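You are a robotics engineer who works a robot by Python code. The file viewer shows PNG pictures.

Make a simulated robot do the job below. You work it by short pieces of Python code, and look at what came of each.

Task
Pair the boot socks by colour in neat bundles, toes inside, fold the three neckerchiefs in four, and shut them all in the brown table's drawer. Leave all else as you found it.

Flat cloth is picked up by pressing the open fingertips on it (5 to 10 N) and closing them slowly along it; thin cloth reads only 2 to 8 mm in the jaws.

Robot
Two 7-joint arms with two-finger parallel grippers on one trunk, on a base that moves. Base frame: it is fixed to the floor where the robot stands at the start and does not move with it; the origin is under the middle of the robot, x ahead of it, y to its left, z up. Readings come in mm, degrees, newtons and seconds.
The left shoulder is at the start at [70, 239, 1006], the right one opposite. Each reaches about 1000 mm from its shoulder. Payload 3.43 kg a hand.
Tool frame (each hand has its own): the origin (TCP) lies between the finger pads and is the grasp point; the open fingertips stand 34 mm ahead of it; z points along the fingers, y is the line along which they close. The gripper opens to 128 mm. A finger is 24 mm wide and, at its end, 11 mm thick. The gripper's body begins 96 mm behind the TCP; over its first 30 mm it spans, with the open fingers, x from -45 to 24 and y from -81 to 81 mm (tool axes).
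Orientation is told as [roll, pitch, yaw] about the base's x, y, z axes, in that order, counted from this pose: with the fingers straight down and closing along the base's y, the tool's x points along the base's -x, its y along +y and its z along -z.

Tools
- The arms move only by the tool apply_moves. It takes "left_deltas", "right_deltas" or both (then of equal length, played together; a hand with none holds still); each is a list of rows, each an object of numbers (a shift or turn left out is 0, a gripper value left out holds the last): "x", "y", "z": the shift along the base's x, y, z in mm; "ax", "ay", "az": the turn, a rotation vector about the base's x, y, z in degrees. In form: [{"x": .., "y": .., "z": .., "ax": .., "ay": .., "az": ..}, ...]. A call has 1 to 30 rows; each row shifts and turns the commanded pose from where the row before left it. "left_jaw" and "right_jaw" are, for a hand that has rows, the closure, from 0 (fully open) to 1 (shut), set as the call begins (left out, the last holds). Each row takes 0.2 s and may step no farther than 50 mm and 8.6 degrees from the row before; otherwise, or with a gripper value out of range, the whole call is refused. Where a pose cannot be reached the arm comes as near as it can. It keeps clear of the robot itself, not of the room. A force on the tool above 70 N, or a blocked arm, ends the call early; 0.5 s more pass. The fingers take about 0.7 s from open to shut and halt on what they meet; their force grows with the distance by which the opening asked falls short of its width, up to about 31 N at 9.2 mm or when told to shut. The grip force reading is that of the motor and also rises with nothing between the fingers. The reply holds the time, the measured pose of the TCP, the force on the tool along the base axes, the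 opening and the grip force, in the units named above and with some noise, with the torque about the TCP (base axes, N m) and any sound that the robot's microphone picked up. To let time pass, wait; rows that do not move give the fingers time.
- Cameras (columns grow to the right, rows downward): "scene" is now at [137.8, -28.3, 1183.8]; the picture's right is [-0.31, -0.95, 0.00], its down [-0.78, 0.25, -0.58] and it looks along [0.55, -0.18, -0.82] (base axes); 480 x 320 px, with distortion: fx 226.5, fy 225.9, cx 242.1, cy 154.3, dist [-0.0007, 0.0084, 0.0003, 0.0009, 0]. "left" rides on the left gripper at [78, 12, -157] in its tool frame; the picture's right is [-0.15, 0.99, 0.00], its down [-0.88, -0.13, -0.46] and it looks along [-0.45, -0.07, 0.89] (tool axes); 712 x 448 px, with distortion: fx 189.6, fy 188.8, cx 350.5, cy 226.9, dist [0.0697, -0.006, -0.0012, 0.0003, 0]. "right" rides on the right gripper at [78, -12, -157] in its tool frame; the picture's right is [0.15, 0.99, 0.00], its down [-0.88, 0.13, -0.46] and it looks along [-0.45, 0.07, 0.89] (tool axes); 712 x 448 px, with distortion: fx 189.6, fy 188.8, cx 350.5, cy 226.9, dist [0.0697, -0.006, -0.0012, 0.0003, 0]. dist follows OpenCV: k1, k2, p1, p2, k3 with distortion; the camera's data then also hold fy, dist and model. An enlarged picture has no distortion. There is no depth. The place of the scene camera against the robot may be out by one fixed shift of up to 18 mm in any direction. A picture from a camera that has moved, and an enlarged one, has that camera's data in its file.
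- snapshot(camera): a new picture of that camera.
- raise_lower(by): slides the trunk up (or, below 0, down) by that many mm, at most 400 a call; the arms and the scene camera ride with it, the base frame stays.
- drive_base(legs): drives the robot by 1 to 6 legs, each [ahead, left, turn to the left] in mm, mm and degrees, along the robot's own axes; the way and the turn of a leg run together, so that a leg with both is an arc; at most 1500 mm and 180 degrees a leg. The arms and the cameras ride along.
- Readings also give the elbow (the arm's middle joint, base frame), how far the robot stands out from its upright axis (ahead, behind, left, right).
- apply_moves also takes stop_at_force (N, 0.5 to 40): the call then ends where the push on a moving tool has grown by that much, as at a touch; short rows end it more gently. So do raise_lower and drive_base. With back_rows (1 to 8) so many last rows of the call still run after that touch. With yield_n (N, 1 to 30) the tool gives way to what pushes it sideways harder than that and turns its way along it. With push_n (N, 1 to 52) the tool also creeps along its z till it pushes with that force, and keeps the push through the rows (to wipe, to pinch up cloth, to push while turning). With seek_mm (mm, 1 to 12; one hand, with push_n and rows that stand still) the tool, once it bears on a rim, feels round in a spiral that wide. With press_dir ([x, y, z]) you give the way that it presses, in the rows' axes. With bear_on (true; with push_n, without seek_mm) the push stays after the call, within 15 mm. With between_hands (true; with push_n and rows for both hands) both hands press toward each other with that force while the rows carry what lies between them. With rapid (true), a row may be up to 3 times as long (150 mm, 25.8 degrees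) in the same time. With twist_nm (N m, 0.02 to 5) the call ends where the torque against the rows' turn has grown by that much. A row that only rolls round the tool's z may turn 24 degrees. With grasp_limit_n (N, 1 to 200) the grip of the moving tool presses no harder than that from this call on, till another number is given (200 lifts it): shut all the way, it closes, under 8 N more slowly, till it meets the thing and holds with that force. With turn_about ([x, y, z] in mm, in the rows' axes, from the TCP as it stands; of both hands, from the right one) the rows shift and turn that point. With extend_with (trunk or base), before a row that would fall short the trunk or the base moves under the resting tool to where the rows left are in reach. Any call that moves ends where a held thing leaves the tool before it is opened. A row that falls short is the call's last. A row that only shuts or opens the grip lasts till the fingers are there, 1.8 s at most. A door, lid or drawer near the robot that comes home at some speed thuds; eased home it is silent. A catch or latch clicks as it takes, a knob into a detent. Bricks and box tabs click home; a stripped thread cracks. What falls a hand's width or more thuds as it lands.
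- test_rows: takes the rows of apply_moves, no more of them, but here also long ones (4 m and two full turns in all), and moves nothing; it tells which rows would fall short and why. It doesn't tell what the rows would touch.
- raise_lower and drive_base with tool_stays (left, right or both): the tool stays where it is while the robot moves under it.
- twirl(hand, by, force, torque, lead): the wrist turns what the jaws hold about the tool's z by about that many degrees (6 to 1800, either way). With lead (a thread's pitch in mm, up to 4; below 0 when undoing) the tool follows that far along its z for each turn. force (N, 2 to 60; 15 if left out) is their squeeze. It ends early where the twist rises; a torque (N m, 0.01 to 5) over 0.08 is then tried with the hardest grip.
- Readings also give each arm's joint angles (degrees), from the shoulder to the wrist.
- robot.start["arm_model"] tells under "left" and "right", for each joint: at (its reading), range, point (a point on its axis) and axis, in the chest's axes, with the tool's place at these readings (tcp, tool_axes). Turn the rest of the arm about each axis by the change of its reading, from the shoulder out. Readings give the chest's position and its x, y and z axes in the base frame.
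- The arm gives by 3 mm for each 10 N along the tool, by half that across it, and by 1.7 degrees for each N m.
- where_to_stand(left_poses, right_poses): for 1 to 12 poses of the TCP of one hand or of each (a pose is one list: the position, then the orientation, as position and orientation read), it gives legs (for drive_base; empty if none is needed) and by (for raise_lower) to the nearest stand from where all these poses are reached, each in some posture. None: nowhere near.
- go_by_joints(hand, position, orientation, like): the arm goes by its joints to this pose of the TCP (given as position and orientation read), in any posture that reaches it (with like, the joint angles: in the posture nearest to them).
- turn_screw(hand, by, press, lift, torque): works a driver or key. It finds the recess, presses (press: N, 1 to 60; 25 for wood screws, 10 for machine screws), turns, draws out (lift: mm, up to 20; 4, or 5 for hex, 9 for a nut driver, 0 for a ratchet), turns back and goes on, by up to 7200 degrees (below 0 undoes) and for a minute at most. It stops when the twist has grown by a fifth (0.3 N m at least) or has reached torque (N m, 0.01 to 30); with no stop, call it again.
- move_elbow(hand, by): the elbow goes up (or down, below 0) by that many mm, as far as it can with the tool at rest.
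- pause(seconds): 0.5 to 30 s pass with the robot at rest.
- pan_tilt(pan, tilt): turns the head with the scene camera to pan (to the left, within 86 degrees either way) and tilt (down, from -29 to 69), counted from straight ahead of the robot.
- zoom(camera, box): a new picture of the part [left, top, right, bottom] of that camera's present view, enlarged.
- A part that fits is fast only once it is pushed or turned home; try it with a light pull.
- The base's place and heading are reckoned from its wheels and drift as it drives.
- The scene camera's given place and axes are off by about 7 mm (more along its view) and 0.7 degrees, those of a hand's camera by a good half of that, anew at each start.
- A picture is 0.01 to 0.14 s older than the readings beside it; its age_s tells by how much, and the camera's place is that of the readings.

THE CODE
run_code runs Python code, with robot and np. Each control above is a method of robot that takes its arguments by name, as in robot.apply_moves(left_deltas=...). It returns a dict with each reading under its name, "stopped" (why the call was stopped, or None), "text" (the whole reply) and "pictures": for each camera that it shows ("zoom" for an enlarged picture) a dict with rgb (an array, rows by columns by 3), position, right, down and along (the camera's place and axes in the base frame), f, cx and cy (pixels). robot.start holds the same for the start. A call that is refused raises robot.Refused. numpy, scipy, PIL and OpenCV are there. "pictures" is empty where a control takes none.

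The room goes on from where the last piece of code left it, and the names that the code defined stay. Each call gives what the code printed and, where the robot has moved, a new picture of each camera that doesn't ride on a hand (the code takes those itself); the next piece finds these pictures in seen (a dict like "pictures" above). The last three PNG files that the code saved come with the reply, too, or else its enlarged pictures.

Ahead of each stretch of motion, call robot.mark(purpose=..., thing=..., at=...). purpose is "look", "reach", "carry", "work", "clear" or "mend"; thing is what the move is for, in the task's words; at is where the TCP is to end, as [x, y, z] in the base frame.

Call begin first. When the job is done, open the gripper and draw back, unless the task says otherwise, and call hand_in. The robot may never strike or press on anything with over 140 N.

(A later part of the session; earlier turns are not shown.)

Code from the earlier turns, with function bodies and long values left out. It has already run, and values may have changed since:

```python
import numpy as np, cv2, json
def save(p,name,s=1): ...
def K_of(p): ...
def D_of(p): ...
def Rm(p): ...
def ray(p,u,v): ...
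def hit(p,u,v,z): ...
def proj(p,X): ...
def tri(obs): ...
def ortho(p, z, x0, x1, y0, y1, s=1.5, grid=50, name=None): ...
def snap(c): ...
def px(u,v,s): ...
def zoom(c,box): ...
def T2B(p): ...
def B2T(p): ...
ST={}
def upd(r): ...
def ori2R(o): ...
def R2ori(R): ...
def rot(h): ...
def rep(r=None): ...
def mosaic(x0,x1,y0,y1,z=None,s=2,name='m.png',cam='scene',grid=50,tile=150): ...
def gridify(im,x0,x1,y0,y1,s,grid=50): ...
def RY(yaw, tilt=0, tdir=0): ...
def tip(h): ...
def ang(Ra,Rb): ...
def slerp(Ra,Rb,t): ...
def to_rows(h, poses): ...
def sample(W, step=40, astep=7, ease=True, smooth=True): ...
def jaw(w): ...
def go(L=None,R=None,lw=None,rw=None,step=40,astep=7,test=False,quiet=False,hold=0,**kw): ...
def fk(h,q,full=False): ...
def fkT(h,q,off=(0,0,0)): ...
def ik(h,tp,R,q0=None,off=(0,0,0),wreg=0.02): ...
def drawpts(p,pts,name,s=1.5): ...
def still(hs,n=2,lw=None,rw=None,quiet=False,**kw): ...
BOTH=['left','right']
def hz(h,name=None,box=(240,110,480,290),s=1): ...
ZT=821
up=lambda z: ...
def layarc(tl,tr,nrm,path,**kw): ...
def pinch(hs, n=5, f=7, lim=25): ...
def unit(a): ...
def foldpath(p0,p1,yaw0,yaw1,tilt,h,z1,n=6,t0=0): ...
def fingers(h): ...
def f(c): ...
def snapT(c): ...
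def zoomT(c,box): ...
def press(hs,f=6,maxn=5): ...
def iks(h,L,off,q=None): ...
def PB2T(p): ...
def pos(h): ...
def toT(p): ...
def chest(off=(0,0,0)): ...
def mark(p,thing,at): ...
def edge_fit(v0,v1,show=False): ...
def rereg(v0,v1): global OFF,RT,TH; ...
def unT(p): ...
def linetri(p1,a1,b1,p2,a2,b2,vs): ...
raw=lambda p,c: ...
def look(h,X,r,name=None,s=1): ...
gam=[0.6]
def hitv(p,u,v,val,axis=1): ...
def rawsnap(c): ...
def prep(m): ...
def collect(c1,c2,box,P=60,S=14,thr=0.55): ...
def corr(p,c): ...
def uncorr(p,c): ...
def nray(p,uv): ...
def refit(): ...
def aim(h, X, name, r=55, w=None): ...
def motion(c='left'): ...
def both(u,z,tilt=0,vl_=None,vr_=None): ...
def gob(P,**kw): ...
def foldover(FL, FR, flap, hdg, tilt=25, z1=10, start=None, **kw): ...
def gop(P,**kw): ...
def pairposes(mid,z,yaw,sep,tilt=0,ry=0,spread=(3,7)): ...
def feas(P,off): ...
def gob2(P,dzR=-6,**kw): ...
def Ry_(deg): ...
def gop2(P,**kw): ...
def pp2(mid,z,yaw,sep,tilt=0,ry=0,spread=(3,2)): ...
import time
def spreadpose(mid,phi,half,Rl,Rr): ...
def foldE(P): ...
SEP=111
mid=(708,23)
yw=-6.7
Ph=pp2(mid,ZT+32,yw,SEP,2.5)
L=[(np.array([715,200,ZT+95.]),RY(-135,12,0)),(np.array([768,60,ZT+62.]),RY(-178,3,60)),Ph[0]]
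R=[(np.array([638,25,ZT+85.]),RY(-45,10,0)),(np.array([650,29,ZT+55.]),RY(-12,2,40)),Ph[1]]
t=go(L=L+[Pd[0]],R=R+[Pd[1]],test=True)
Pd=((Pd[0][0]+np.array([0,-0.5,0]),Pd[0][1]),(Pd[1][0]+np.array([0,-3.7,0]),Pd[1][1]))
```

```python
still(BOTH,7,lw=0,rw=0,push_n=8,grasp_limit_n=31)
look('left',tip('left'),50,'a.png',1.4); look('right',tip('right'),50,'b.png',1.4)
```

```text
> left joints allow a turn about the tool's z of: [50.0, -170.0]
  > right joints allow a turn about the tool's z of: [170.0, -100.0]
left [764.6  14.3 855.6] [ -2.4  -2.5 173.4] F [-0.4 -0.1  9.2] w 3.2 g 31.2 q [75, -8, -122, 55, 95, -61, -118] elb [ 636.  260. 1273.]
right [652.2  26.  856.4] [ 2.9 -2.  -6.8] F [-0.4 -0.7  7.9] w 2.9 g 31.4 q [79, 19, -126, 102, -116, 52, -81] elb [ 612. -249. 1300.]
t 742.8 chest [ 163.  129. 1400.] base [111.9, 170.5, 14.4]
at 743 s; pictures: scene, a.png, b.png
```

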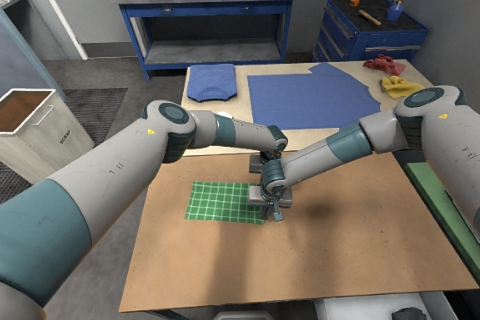

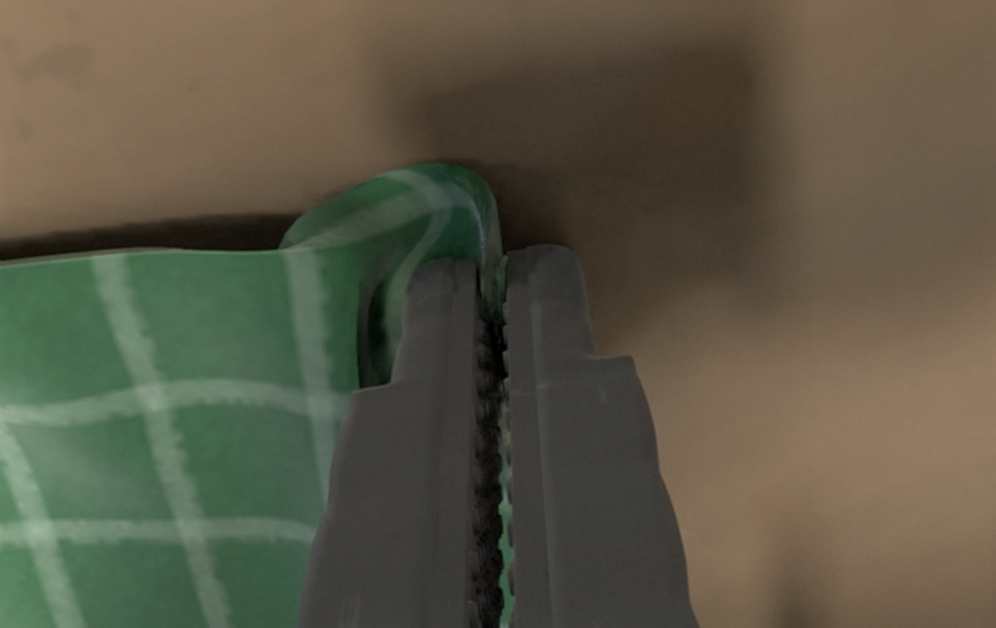

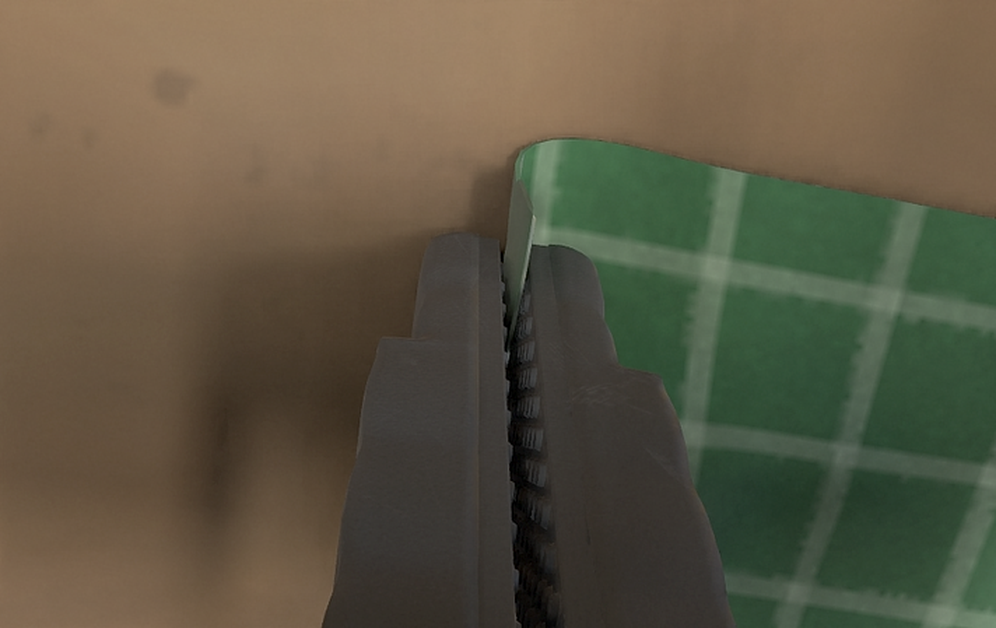

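```python
P=[((708,24),ZT+30,-6.7,SEP,2.5,0),((706,30),ZT+110,-2,SEP,6,0),((692,25),1020,10,SEP,10,0)]
t=gop2(P+[((615,5),1125,33,SEP,22,-8),((500,-46),1140,55,SEP,36,-14)],test=True)
if 'every row' in str(t):
    mark('carry','green neckerchief',(213,-205,975))
    gop2(P,step=22)
    look('left',tip('left')-up(30),70,'a.png',1.4); look('right',tip('right')-up(30),70,'b.png',1.4)
    look('scene',(700,90,930),150,'c.png',2.2)
```

```text
14 rows: every row is in reach
  > left joints allow a turn about the tool's z of: [70.0, -170.0]
  > right joints allow a turn about the tool's z of: [170.0, -70.0]
left [ 749.4   29.4 1050.9] [ -10.3   -3.4 -169.5] F [-0.5  0.4 -1.2] w 3.2 g 30.7 q [94, -4, -116, 74, 105, -76, -94] elb [ 663.  288. 1416.]
right [ 637.2    8.7 1050.6] [ 9.5 -2.1  9.7] F [-1.5 -0.1  0.3] w 2.9 g 31.1 q [98, 31, -121, 122, -99, 54, -102] elb [ 588. -326. 1440.]
t 746.0 chest [ 165.  128. 1400.] base [111.9, 170.5, 14.4]
at 746 s; pictures: scene, a.png, b.png, c.png
```

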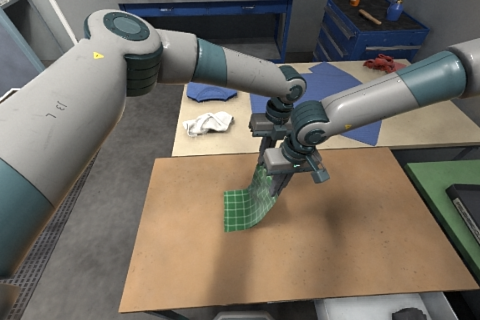

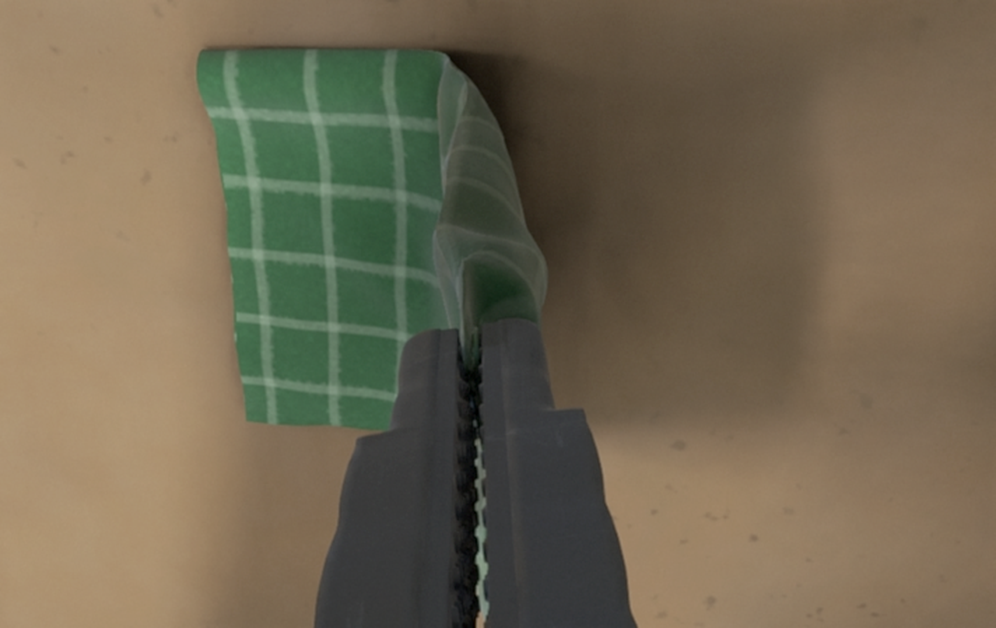

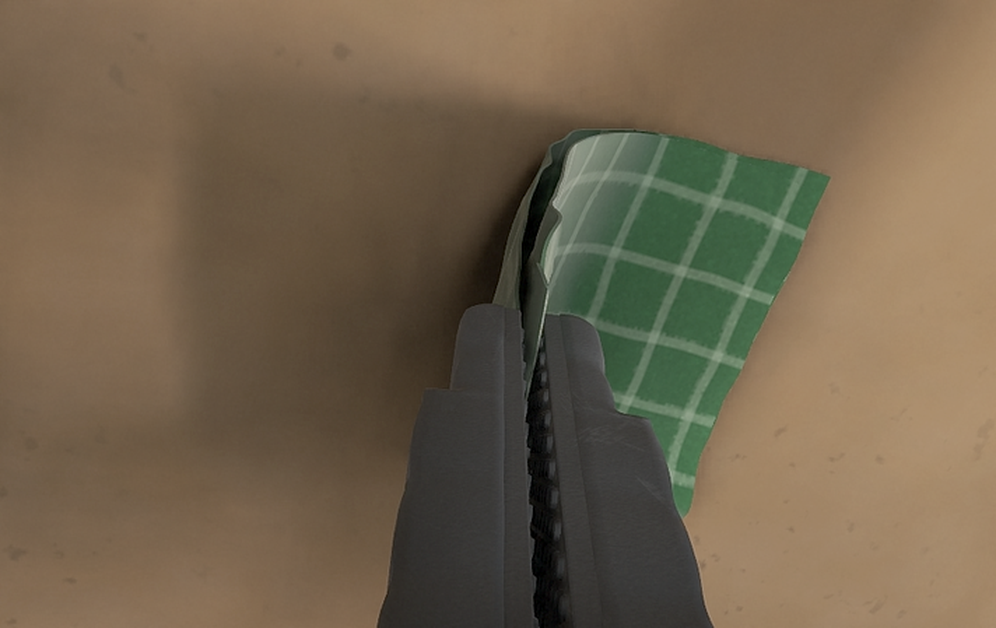

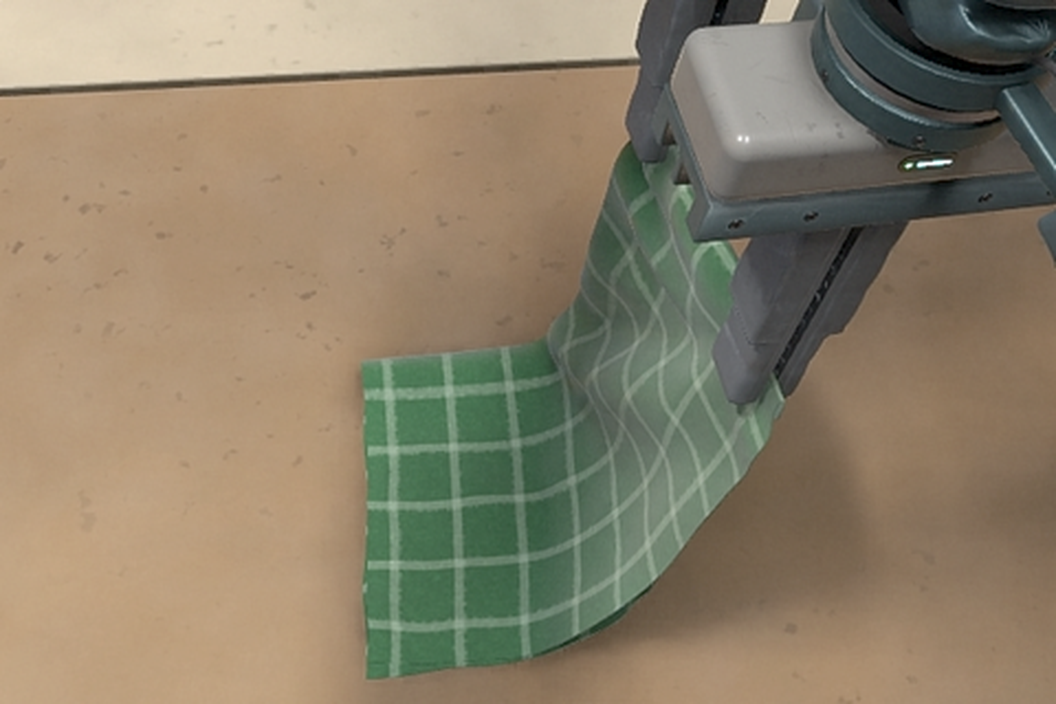

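```python
look('left',tip('left'),32,'a.png',1.4); look('right',tip('right'),32,'b.png',1.4)
look('scene',(695,25,1010),65,'c.png',2.2)
```

```text
at 746 s; pictures: a.png, b.png, c.png
```

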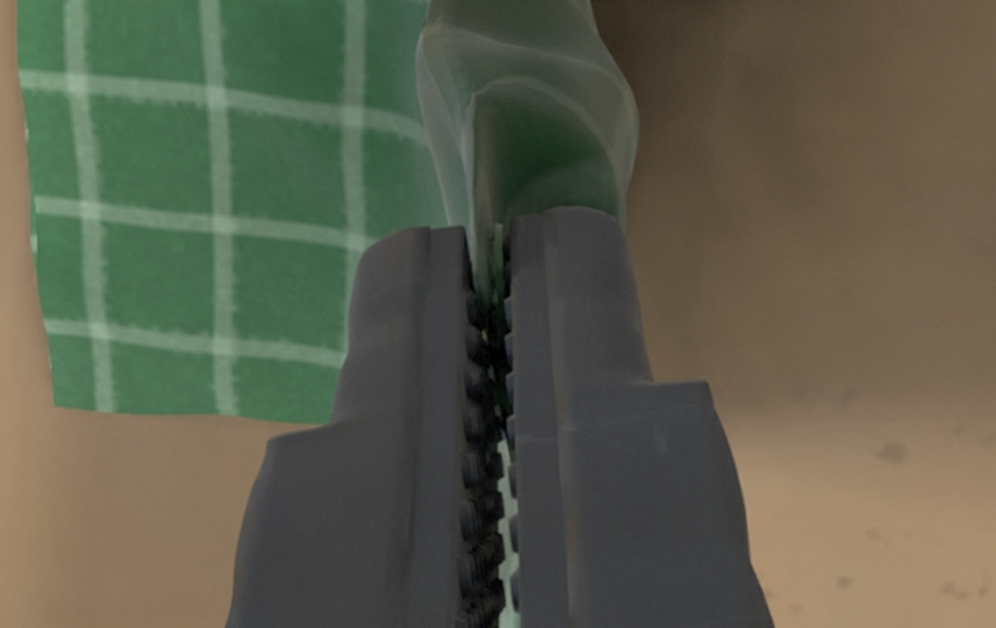

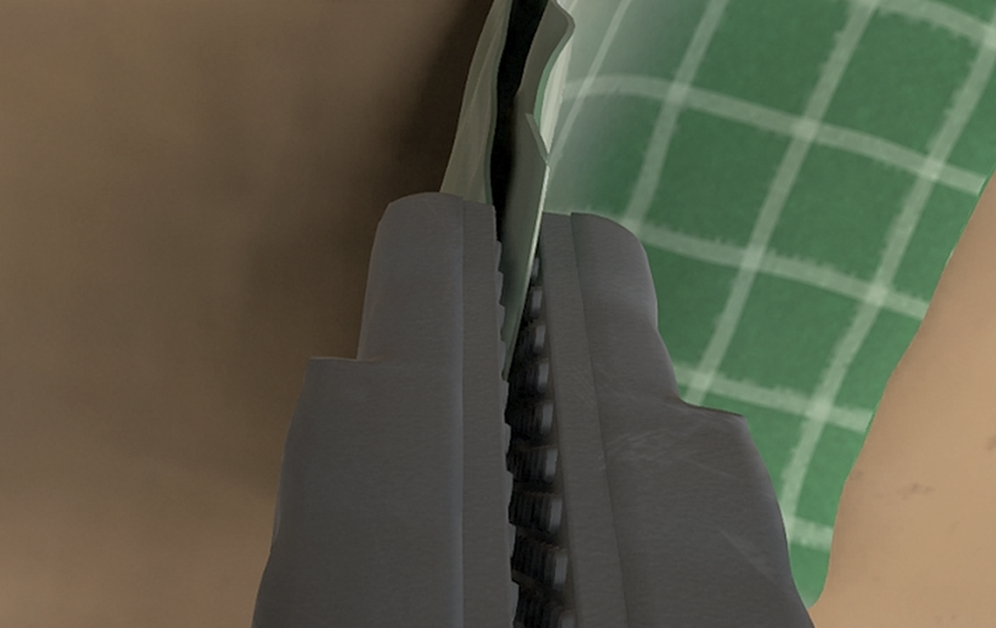

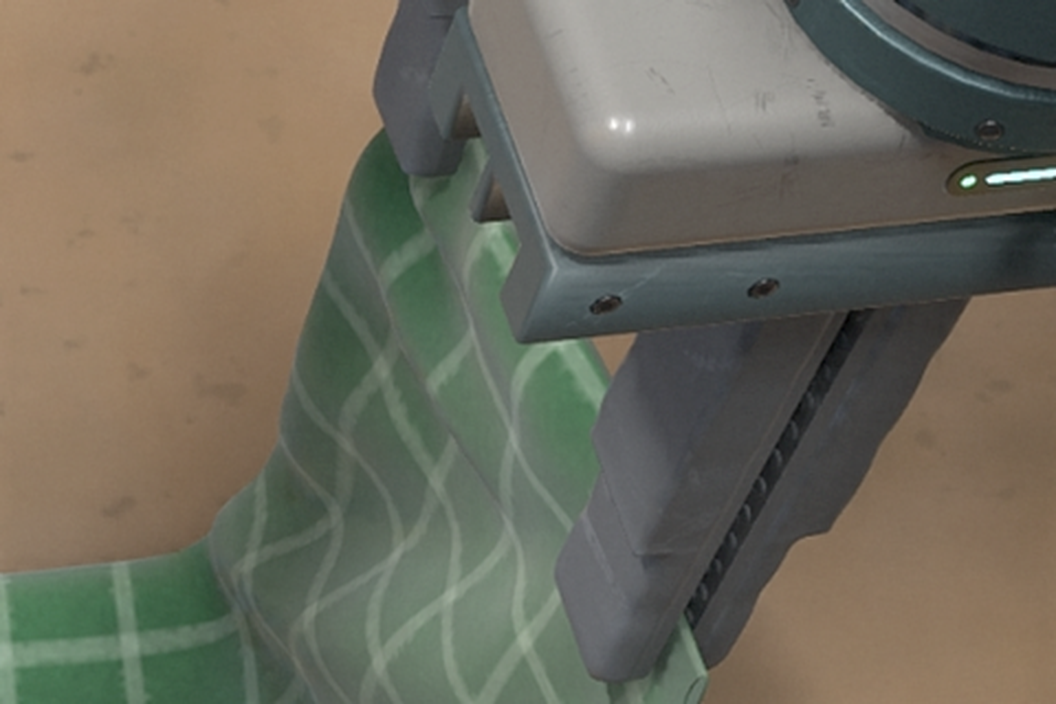

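```python
P=[((655,25),1085,22,SEP,16,-4),((605,8),1128,35,SEP,23,-8),((500,-46),1140,55,SEP,36,-14)]
t=gop2(P,test=True)
if 'every row' in str(t):
    gop2(P,step=22,astep=6)
    time.sleep(1.0)
    look('left',tip('left')-up(100),130,'a.png',1.4); look('right',tip('right')-up(100),130,'b.png',1.4)
    look('scene',(500,-46,1000),190,'c.png',2.2)
```

```text
9 rows: every row is in reach
  > left joints allow a turn about the tool's z of: [150.0, -100.0]
  > right joints allow a turn about the tool's z of: [160.0, -10.0]
left [ 549.1   -9.8 1167.1] [ -36.    -2.5 -123.4] F [ 0.2 -0.2  1.1] w 2.9 g 31.0 q [103, -10, -112, 85, 137, -87, -40] elb [ 643.  240. 1482.]
right [ 483.7 -104.2 1167.7] [35.5  6.6 42.4] F [-0.4 -0.6 -0.9] w 2.9 g 30.9 q [103, 60, -114, 132, -57, 69, -163] elb [ 438. -479. 1442.]
t 750.0 chest [ 164.  127. 1399.] base [111.9, 170.5, 14.4]
at 751 s; pictures: scene, a.png, b.png, c.png
```

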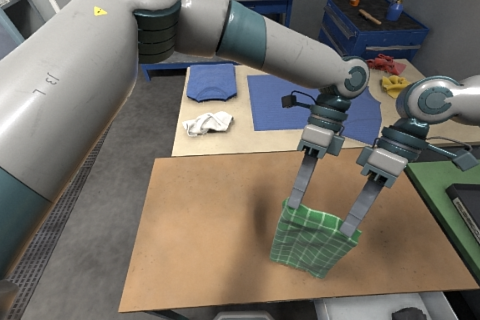

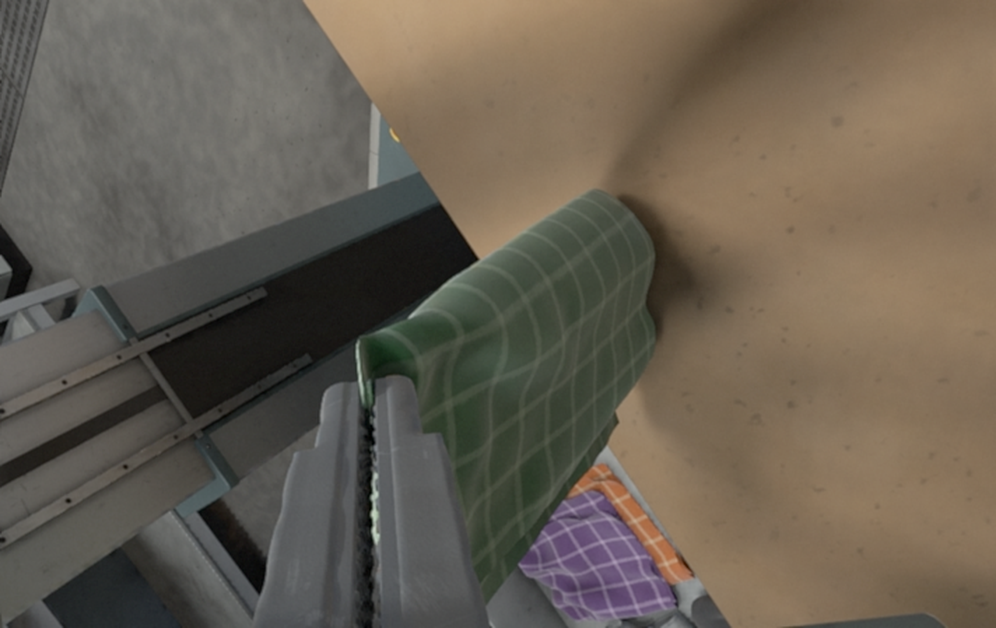

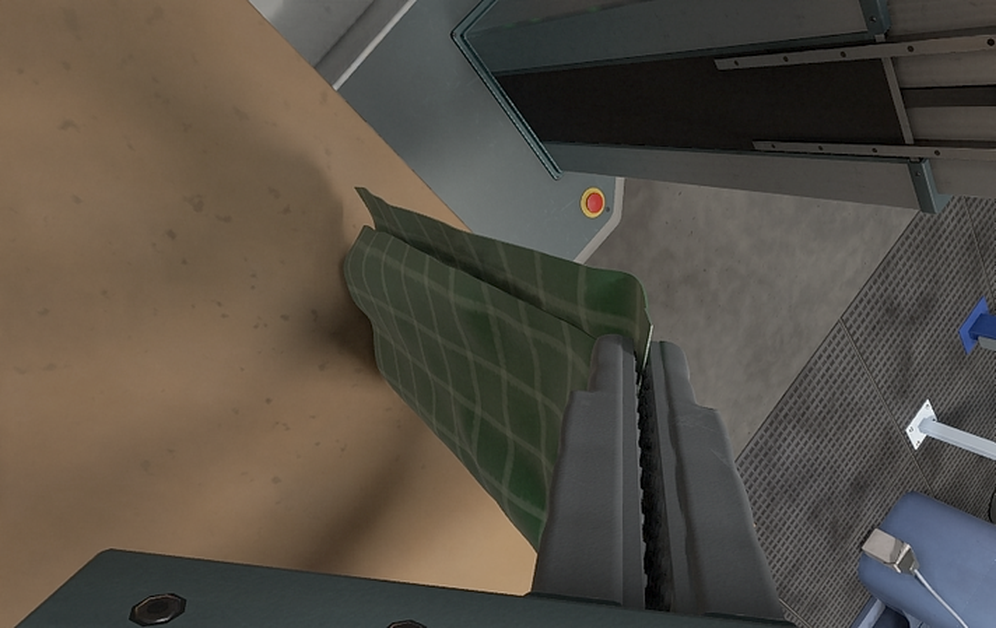

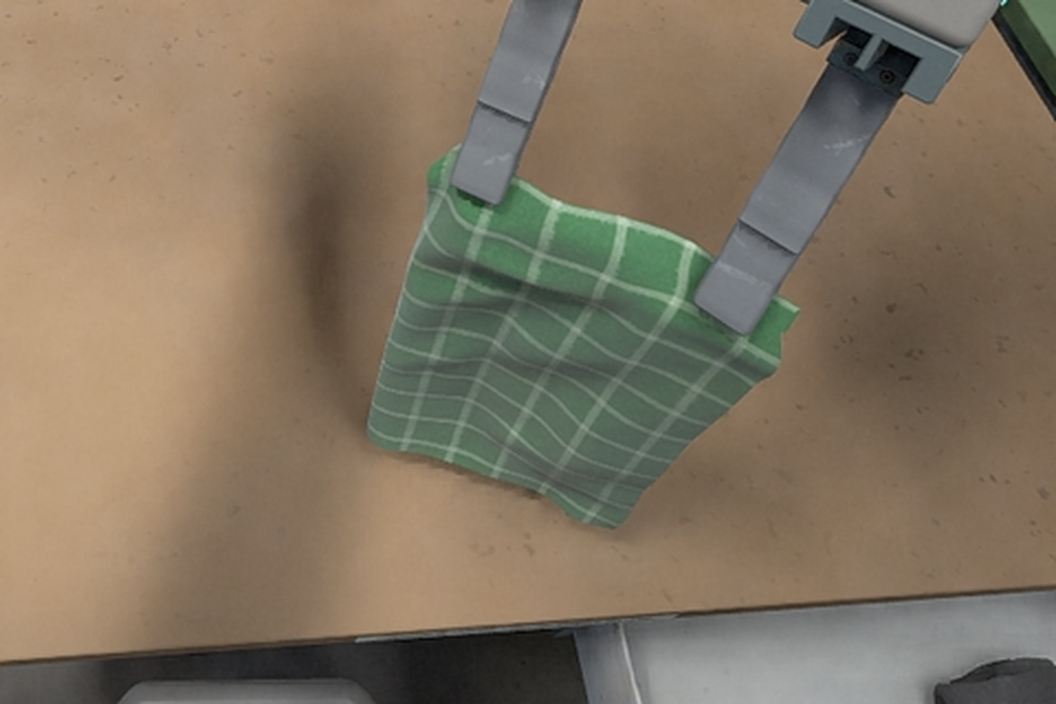

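```python
mark('carry','green neckerchief',(213,-215,985))
r=robot.drive_base(legs=[[0,0,-55]]); rep(r)
rereg(-540,60)
print(tip('left'),tip('right'))
p=snapT('scene'); save(p,'a.png',2.2)
```

```text
left [ 251.5 -275.9 1167.3] [-36.   -2.3 179.1] F [ 1.1 -0.2  0.9] w 2.9 g 30.5 q [103, -10, -112, 85, 137, -87, -40] elb [ 512. -219. 1482.]
right [ 136.7 -271.3 1167.7] [ 35.6   6.5 -15.1] F [-1.2  0.5 -1. ] w 2.5 g 30.8 q [103, 60, -114, 132, -56, 69, -163] elb [-203. -433. 1442.]
t 753.5 chest [ 158.  124. 1399.] base [115.8, 173.0, -43.1]
edge: slope deg 1.23, u at v=128: 398.7, inliers 0.74
TH 15.86 OFF [ 3.7 -5.1 -0. ] chest [ 158.6  122.  1399.1]
[ 260.276782   -253.81471908 1139.81558162] [ 148.32384509 -251.65837083 1140.23228291]
at 754 s; pictures: scene, a.png
```

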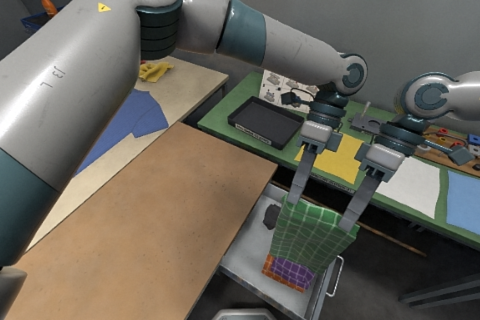

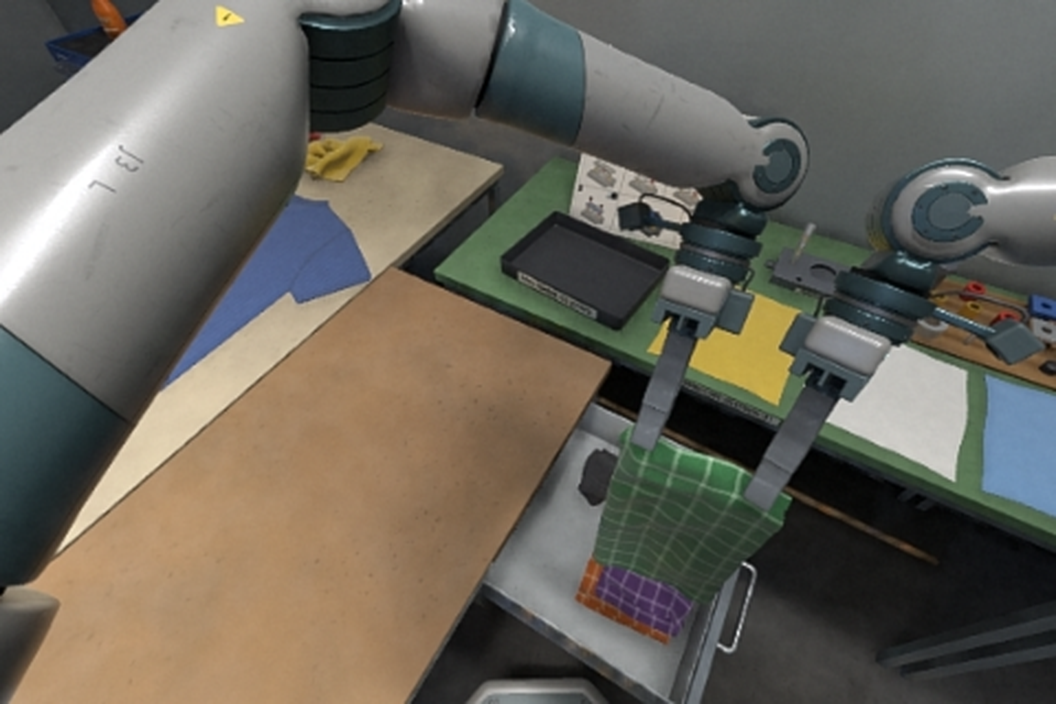

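```python
r=robot.raise_lower(by=-155); rep(r)
print(tip('left'),tip('right'))
sA=look('scene',(205,-240,760),190,'a.png',2.2)
lA=look('left',(230,-240,800),190,'b.png',1.4)
rA=look('right',(170,-240,800),190,'c.png',1.4)
```

```text
left [ 261.8 -273.  1013. ] [ -36.    -2.4 -179.6] F [0.5 0.5 0.5] w 2.9 g 31.3 q [103, -10, -112, 84, 138, -87, -40] elb [ 516. -208. 1328.]
right [ 147.5 -271.4 1014.1] [ 35.6   6.5 -13.8] F [-1.2  0.1 -0.7] w 2.5 g 31.4 q [103, 60, -113, 132, -56, 69, -163] elb [-194. -438. 1287.]
t 756.6 chest [ 156.  128. 1244.] base [115.8, 173.0, -43.0]
[ 260.53603405 -252.97882005  985.51755013] [ 149.19516415 -251.39302249  986.63228291]
at 757 s; pictures: scene, a.png, b.png, c.png
```

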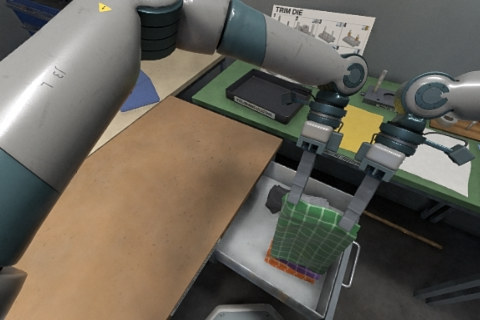

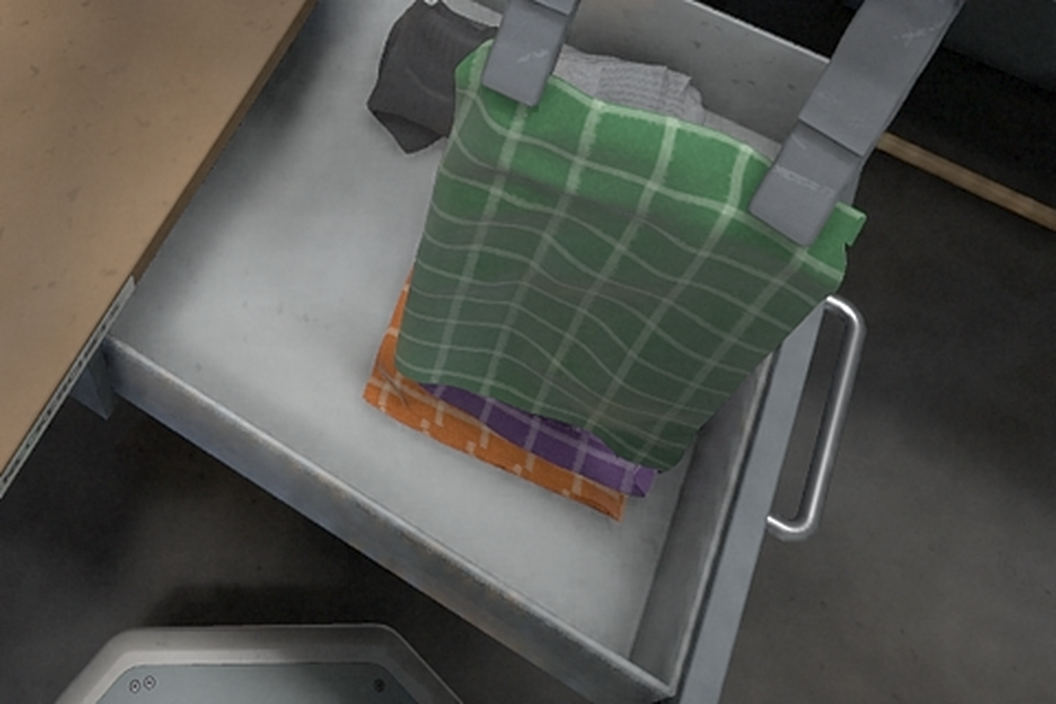

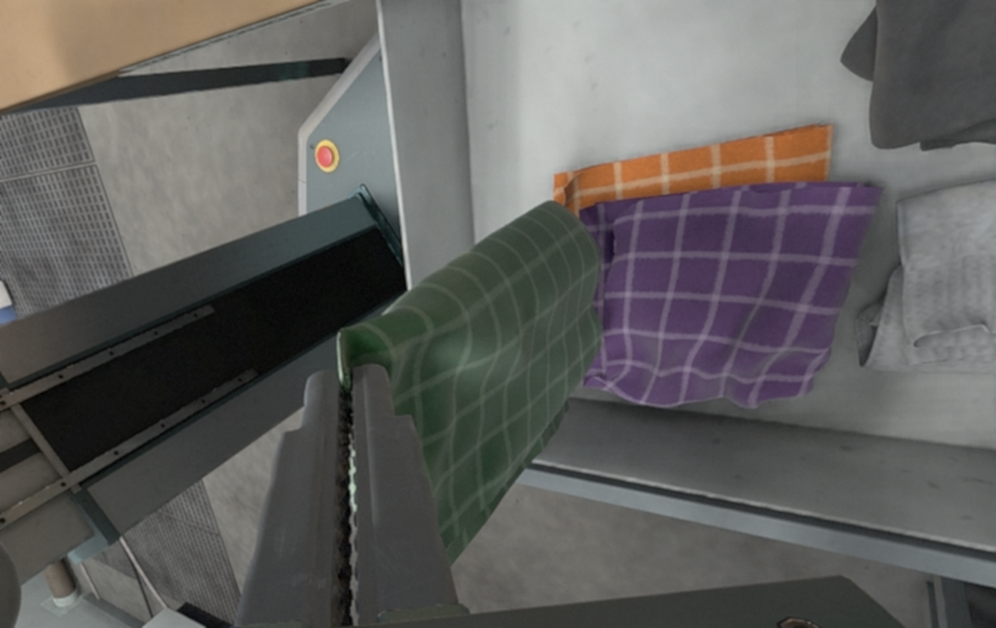

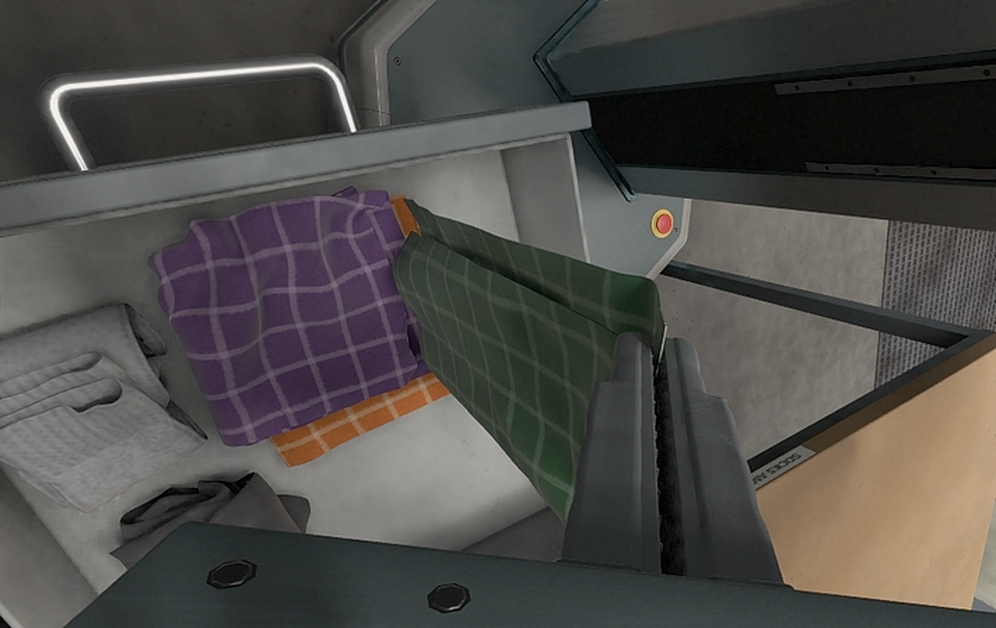

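```python
def T3(*o): 
    X,e=tri([(p,x/s,y/s) for p,s,(x,y) in o]); return X.round(1),np.round(e,1)
print('strip +u',T3((sA,2.2,(398,368)),(lA,1.4,(553,202))))
print('strip -u top',T3((sA,2.2,(668,471)),(rA,1.4,(405,198))))
print('orange +u+v',T3((sA,2.2,(363,398)),(lA,1.4,(555,174))))
print('orange +u-v',T3((rA,1.4,(290,467)),(lA,1.4,(831,125))))
print('purple +u-v',T3((rA,1.4,(228,445)),(lA,1.4,(881,188))))
print('purple -u-v',T3((rA,1.4,(150,260)),(lA,1.4,(812,392))))
print('purple -u+v',T3((sA,2.2,(645,497)),(lA,1.4,(586,385))))
Ml=mosaic(80,320,-420,-160,z=660,s=3.3,cam='left',name='a.png',grid=20)
Mr=mosaic(80,320,-420,-160,z=660,s=3.3,cam='right',name='b.png',grid=20)
print(Ml['p']['position'],Mr['p']['position'])
```

```text
strip +u (array([ 267. , -220.3,  686.5]), array([0.6, 0.6]))
strip -u top (array([ 114.4, -240.2,  706.8]), array([0.1, 0.1]))
orange +u+v (array([ 279.6, -206.8,  643.2]), array([0.2, 0.2]))
orange +u-v (array([ 292.8, -367.7,  647.3]), array([0.4, 0.4]))
purple +u-v (array([ 257.2, -396.8,  652.3]), array([0.3, 0.3]))
purple -u-v (array([ 126.4, -387.4,  653.4]), array([0.1, 0.1]))
purple -u+v (array([ 113.4, -238. ,  654.4]), array([0.2, 0.2]))
[ 345.2307186  -370.72767056 1127.83699867] [  63.1202996  -358.08338555 1141.72192004]
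at 757 s; pictures: a.png, b.png
```

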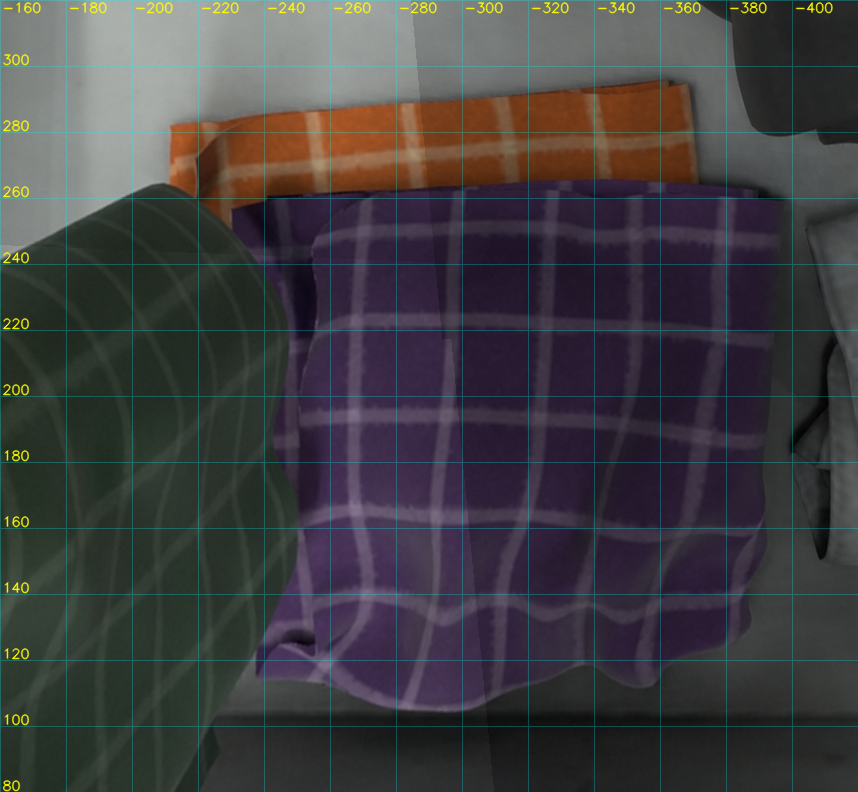

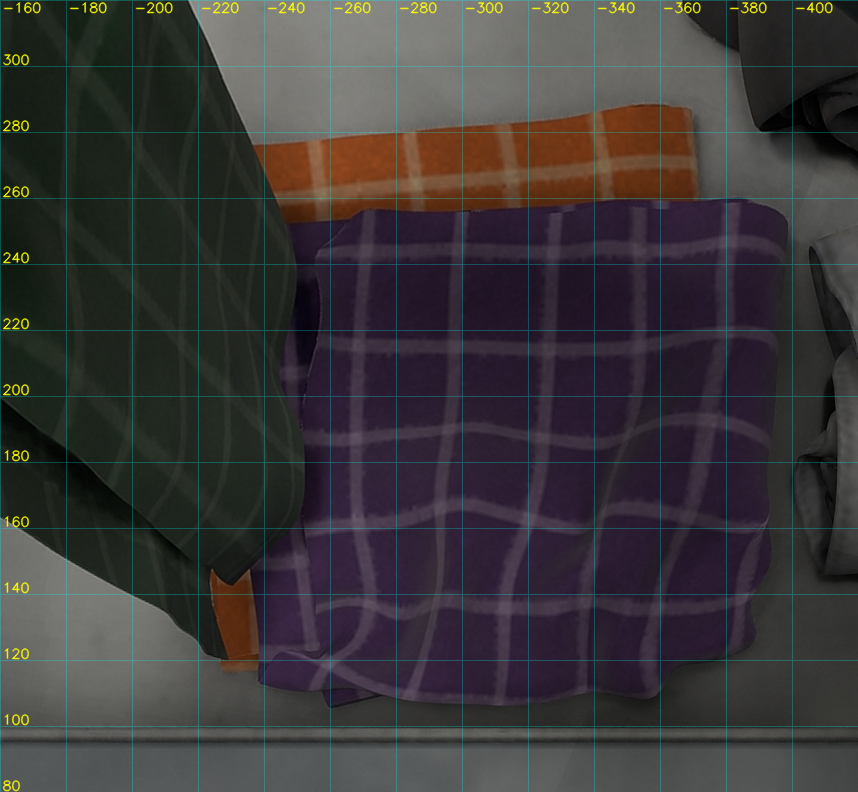

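```python
def gop3(P,dzR=0,**kw):
    E=[pp2(*p) for p in P]; return go(L=[e[0] for e in E],R=[(e[1][0]+up(dzR),e[1][1]) for e in E],**kw)
P=[((209,-238),962,0,SEP,39,-16),((210,-248),942,0,SEP,38,-15),((210,-290),922,0,SEP,33,-12),((210,-340),884,0,SEP,23,-7)]
P2=[((208,-400),808,0,SEP,7,0)]
t=gop3(P+P2,dzR=-7,test=True)
if 'every row' in str(t):
    mark('work','green neckerchief',(208,-400,840))
    gop3(P,dzR=-7,step=14,astep=4)
    sA=look('scene',(205,-270,740),170,'a.png',2.2)
    lA=look('left',(230,-270,740),170,'b.png',1.4)
    rA=look('right',(170,-270,740),170,'c.png',1.4)
```

```text
8 rows: right hand would fall short: row 7 (row 7: joint 7 at its end (1 is at the shoulder); short by 34.0 mm and 7.0 degrees; another posture of the arm reaches the last pose; with extend_with the robot looks for a place from which the rows are in reach)
at 757 s; pictures: scene
```

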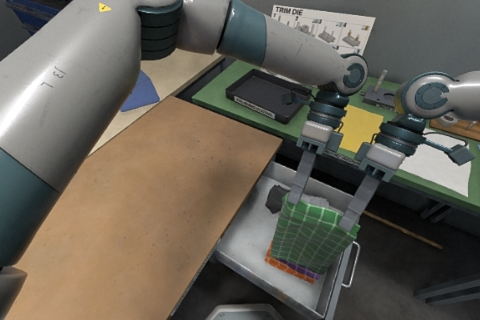

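```python
PP=[((209,-238),962,0,SEP,39,-16),((210,-248),942,0,SEP,38,-15),((210,-290),922,0,SEP,33,-14),((210,-340),884,0,SEP,23,-12),((208,-400),808,0,SEP,7,-10),
    ((208,-372),795,0,SEP,0,-8),((208,-318),765,0,SEP,-6,-8),((208,-272),720,0,SEP,-10,-8),((208,-243),676,0,SEP,-12,-8)]
for k,h in enumerate(BOTH):
    q=ST[h+'_joint angles']
    for p in PP:
        q,e,el=ik(h,*pp2(*p)[k],q); print(h,p[0],p[1],q,e,el)
t=gop3(PP,dzR=-7,test=True)
```

```text
left (209, -238) 962 [ 100.  -10. -114.   84.  138.  -87.  -40.] 0.0 [ 524. -217. 1305.]
left (210, -248) 942 [  98.  -11. -115.   82.  136.  -86.  -41.] 0.0 [ 520. -220. 1292.]
left (210, -290) 922 [  97.  -13. -116.   76.  132.  -85.  -44.] 0.0 [ 506. -225. 1282.]
left (210, -340) 884 [  96.  -14. -118.   73.  125.  -78.  -45.] 0.0 [ 498. -227. 1271.]
left (208, -400) 808 [  92.  -15. -123.   73.  112.  -61.  -42.] 0.0 [ 490. -230. 1243.]
left (208, -372) 795 [  95.  -13. -127.   87.  101.  -50.  -27.] 0.0 [ 508. -225. 1264.]
left (208, -318) 765 [  94.  -10. -129.  102.   77.  -47.   -4.] 0.0 [ 527. -220. 1250.]
left (208, -272) 720 [  86.   -8. -131.  109.   57.  -52.   11.] 0.0 [ 544. -212. 1194.]
left (208, -243) 676 [  79.   -7. -134.  110.   46.  -55.   17.] 0.0 [ 547. -200. 1143.]
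right (209, -238) 962 [  99.   58. -115.  130.  -57.   67. -164.] 0.0 [-176. -452. 1270.]
right (210, -248) 942 [  97.   57. -116.  128.  -59.   66. -166.] 0.0 [-173. -454. 1262.]
right (210, -290) 922 [  97.   57. -117.  124.  -63.   67. -169.] 0.0 [-173. -454. 1263.]
right (210, -340) 884 [  97.   56. -119.  122.  -75.   65. -170.] 0.0 [-168. -456. 1260.]
right (208, -400) 808 [  92.   54. -122.  121.  -99.   60. -162.] 0.0 [-154. -462. 1235.]
right (208, -372) 795 [  88.   53. -123.  130. -115.   63. -148.] 0.0 [-144. -464. 1218.]
right (208, -318) 765 [  79.   48. -123.  137. -133.   72. -130.] 0.0 [-112. -467. 1168.]
right (208, -272) 720 [  69.   41. -124.  138. -147.   81. -120.] 0.0 [ -74. -457. 1102.]
right (208, -243) 676 [  61.   36. -126.  135. -155.   84. -115.] 0.0 [ -53. -439. 1052.]
14 rows: every row is in reach
at 757 s; pictures: scene
```

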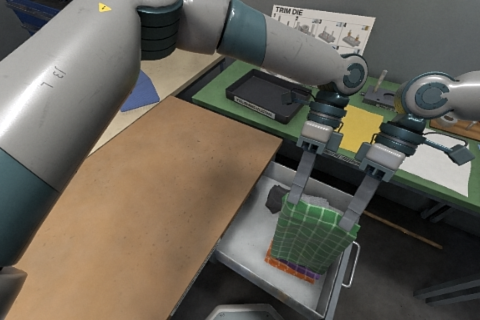

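```python
P=[((209,-238),962,0,SEP,39,-16),((210,-248),942,0,SEP,38,-16),((210,-290),922,0,SEP,33,-16),((210,-340),884,0,SEP,23,-15)]
t=gop3(P,dzR=-7,test=True)
if 'every row' in str(t):
    mark('work','green neckerchief',(208,-400,840))
    gop3(P,dzR=-7,step=14,astep=4)
    sA=look('scene',(205,-270,740),170,'a.png',2.2)
    lA=look('left',(230,-270,740),170,'b.png',1.4)
    rA=look('right',(170,-270,740),170,'c.png',1.4)
```

```text
6 rows: every row is in reach
  > left joints allow a turn about the tool's z of: [130.0, -110.0]
  > right joints allow a turn about the tool's z of: [340.0, 0.0]
left [ 267.7 -353.3  914.4] [ -22.9   -2.6 -178.7] F [0.5 0.3 1.8] w 2.9 g 30.3 q [97, -14, -118, 74, 126, -77, -44] elb [ 495. -221. 1276.]
right [ 153.1 -353.4  907.1] [ 22.6   4.1 -14.7] F [-0.3  0.1  0.5] w 2.5 g 30.9 q [97, 56, -120, 123, -76, 64, -166] elb [-169. -450. 1260.]
t 760.1 chest [ 156.  128. 1244.] base [115.8, 173.0, -43.0]
at 760 s; pictures: scene, a.png, b.png, c.png
```

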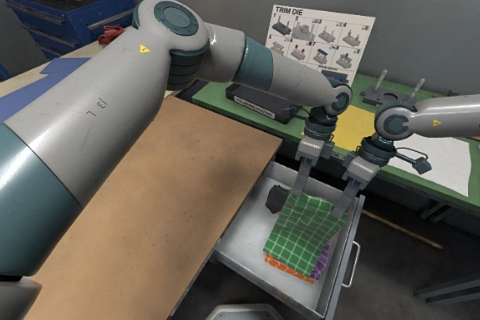

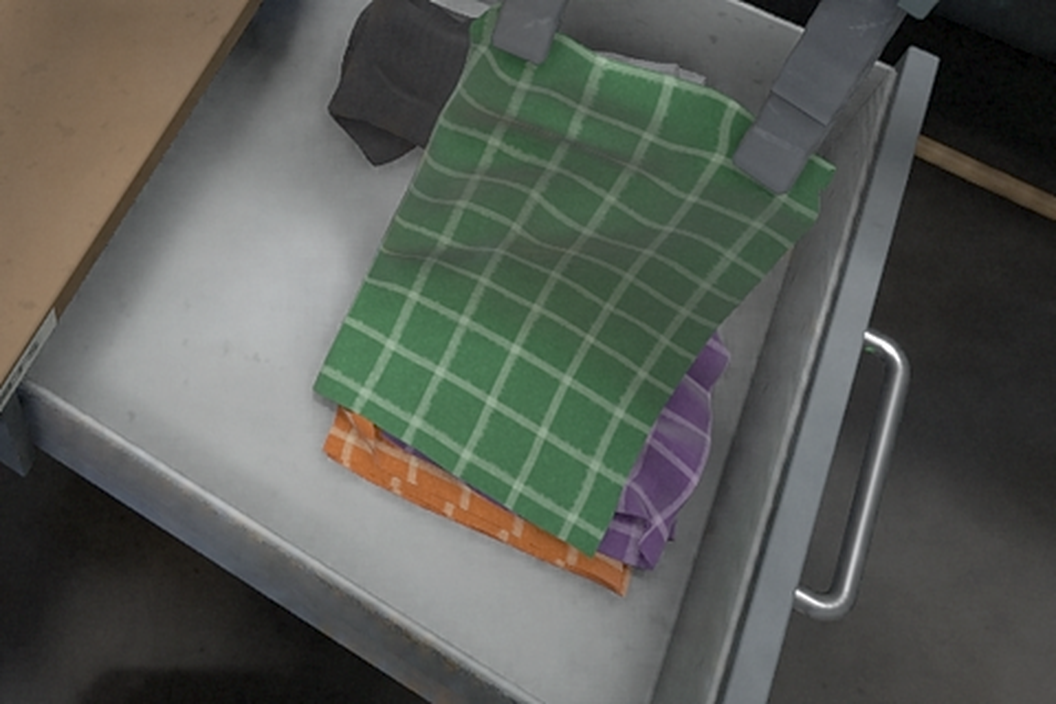

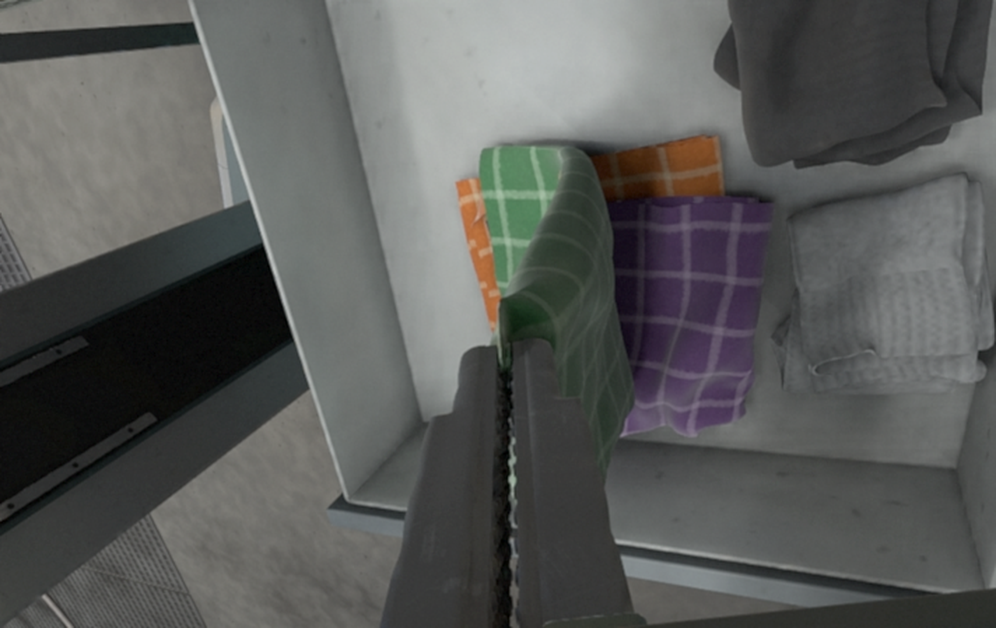

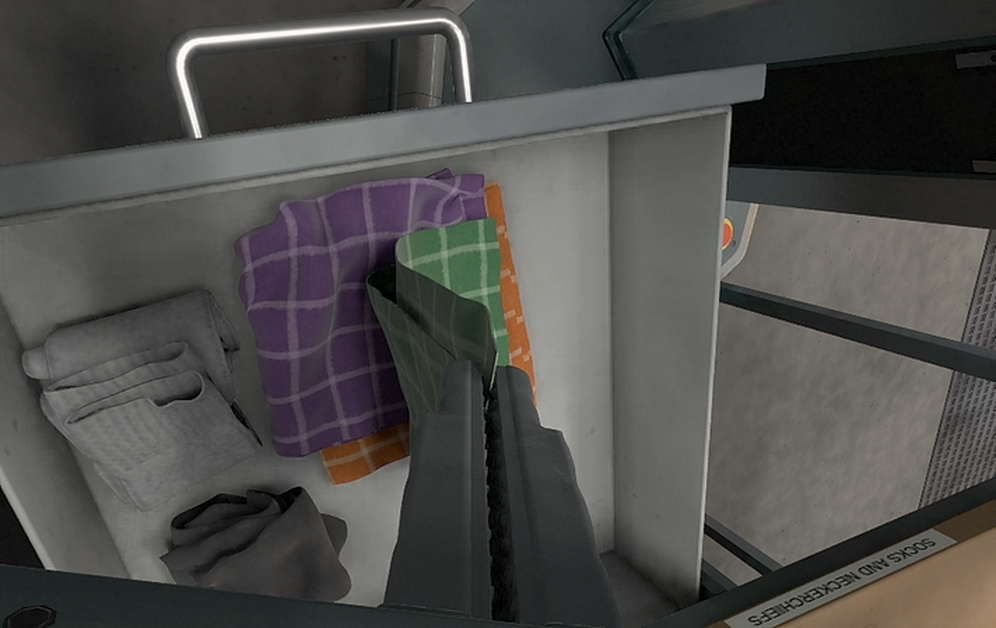

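```python
print('end +u',T3((sA,2.2,(314,388)),(lA,1.4,(482,150))))
print('end -u',T3((sA,2.2,(595,556)),(rA,1.4,(493,218))))
gam[0]=0.55
look('right',(160,-300,730),75,'a.png',1.4)
look('scene',(160,-270,680),70,'b.png',2.2)
look('left',(230,-300,730),90,'c.png',1.4); gam[0]=0.75
```

```text
end +u (array([ 297.7, -231.3,  650.1]), array([0.2, 0.2]))
end -u (array([ 139.1, -230.3,  648.6]), array([0.2, 0.2]))
at 760 s; pictures: a.png, b.png, c.png
```

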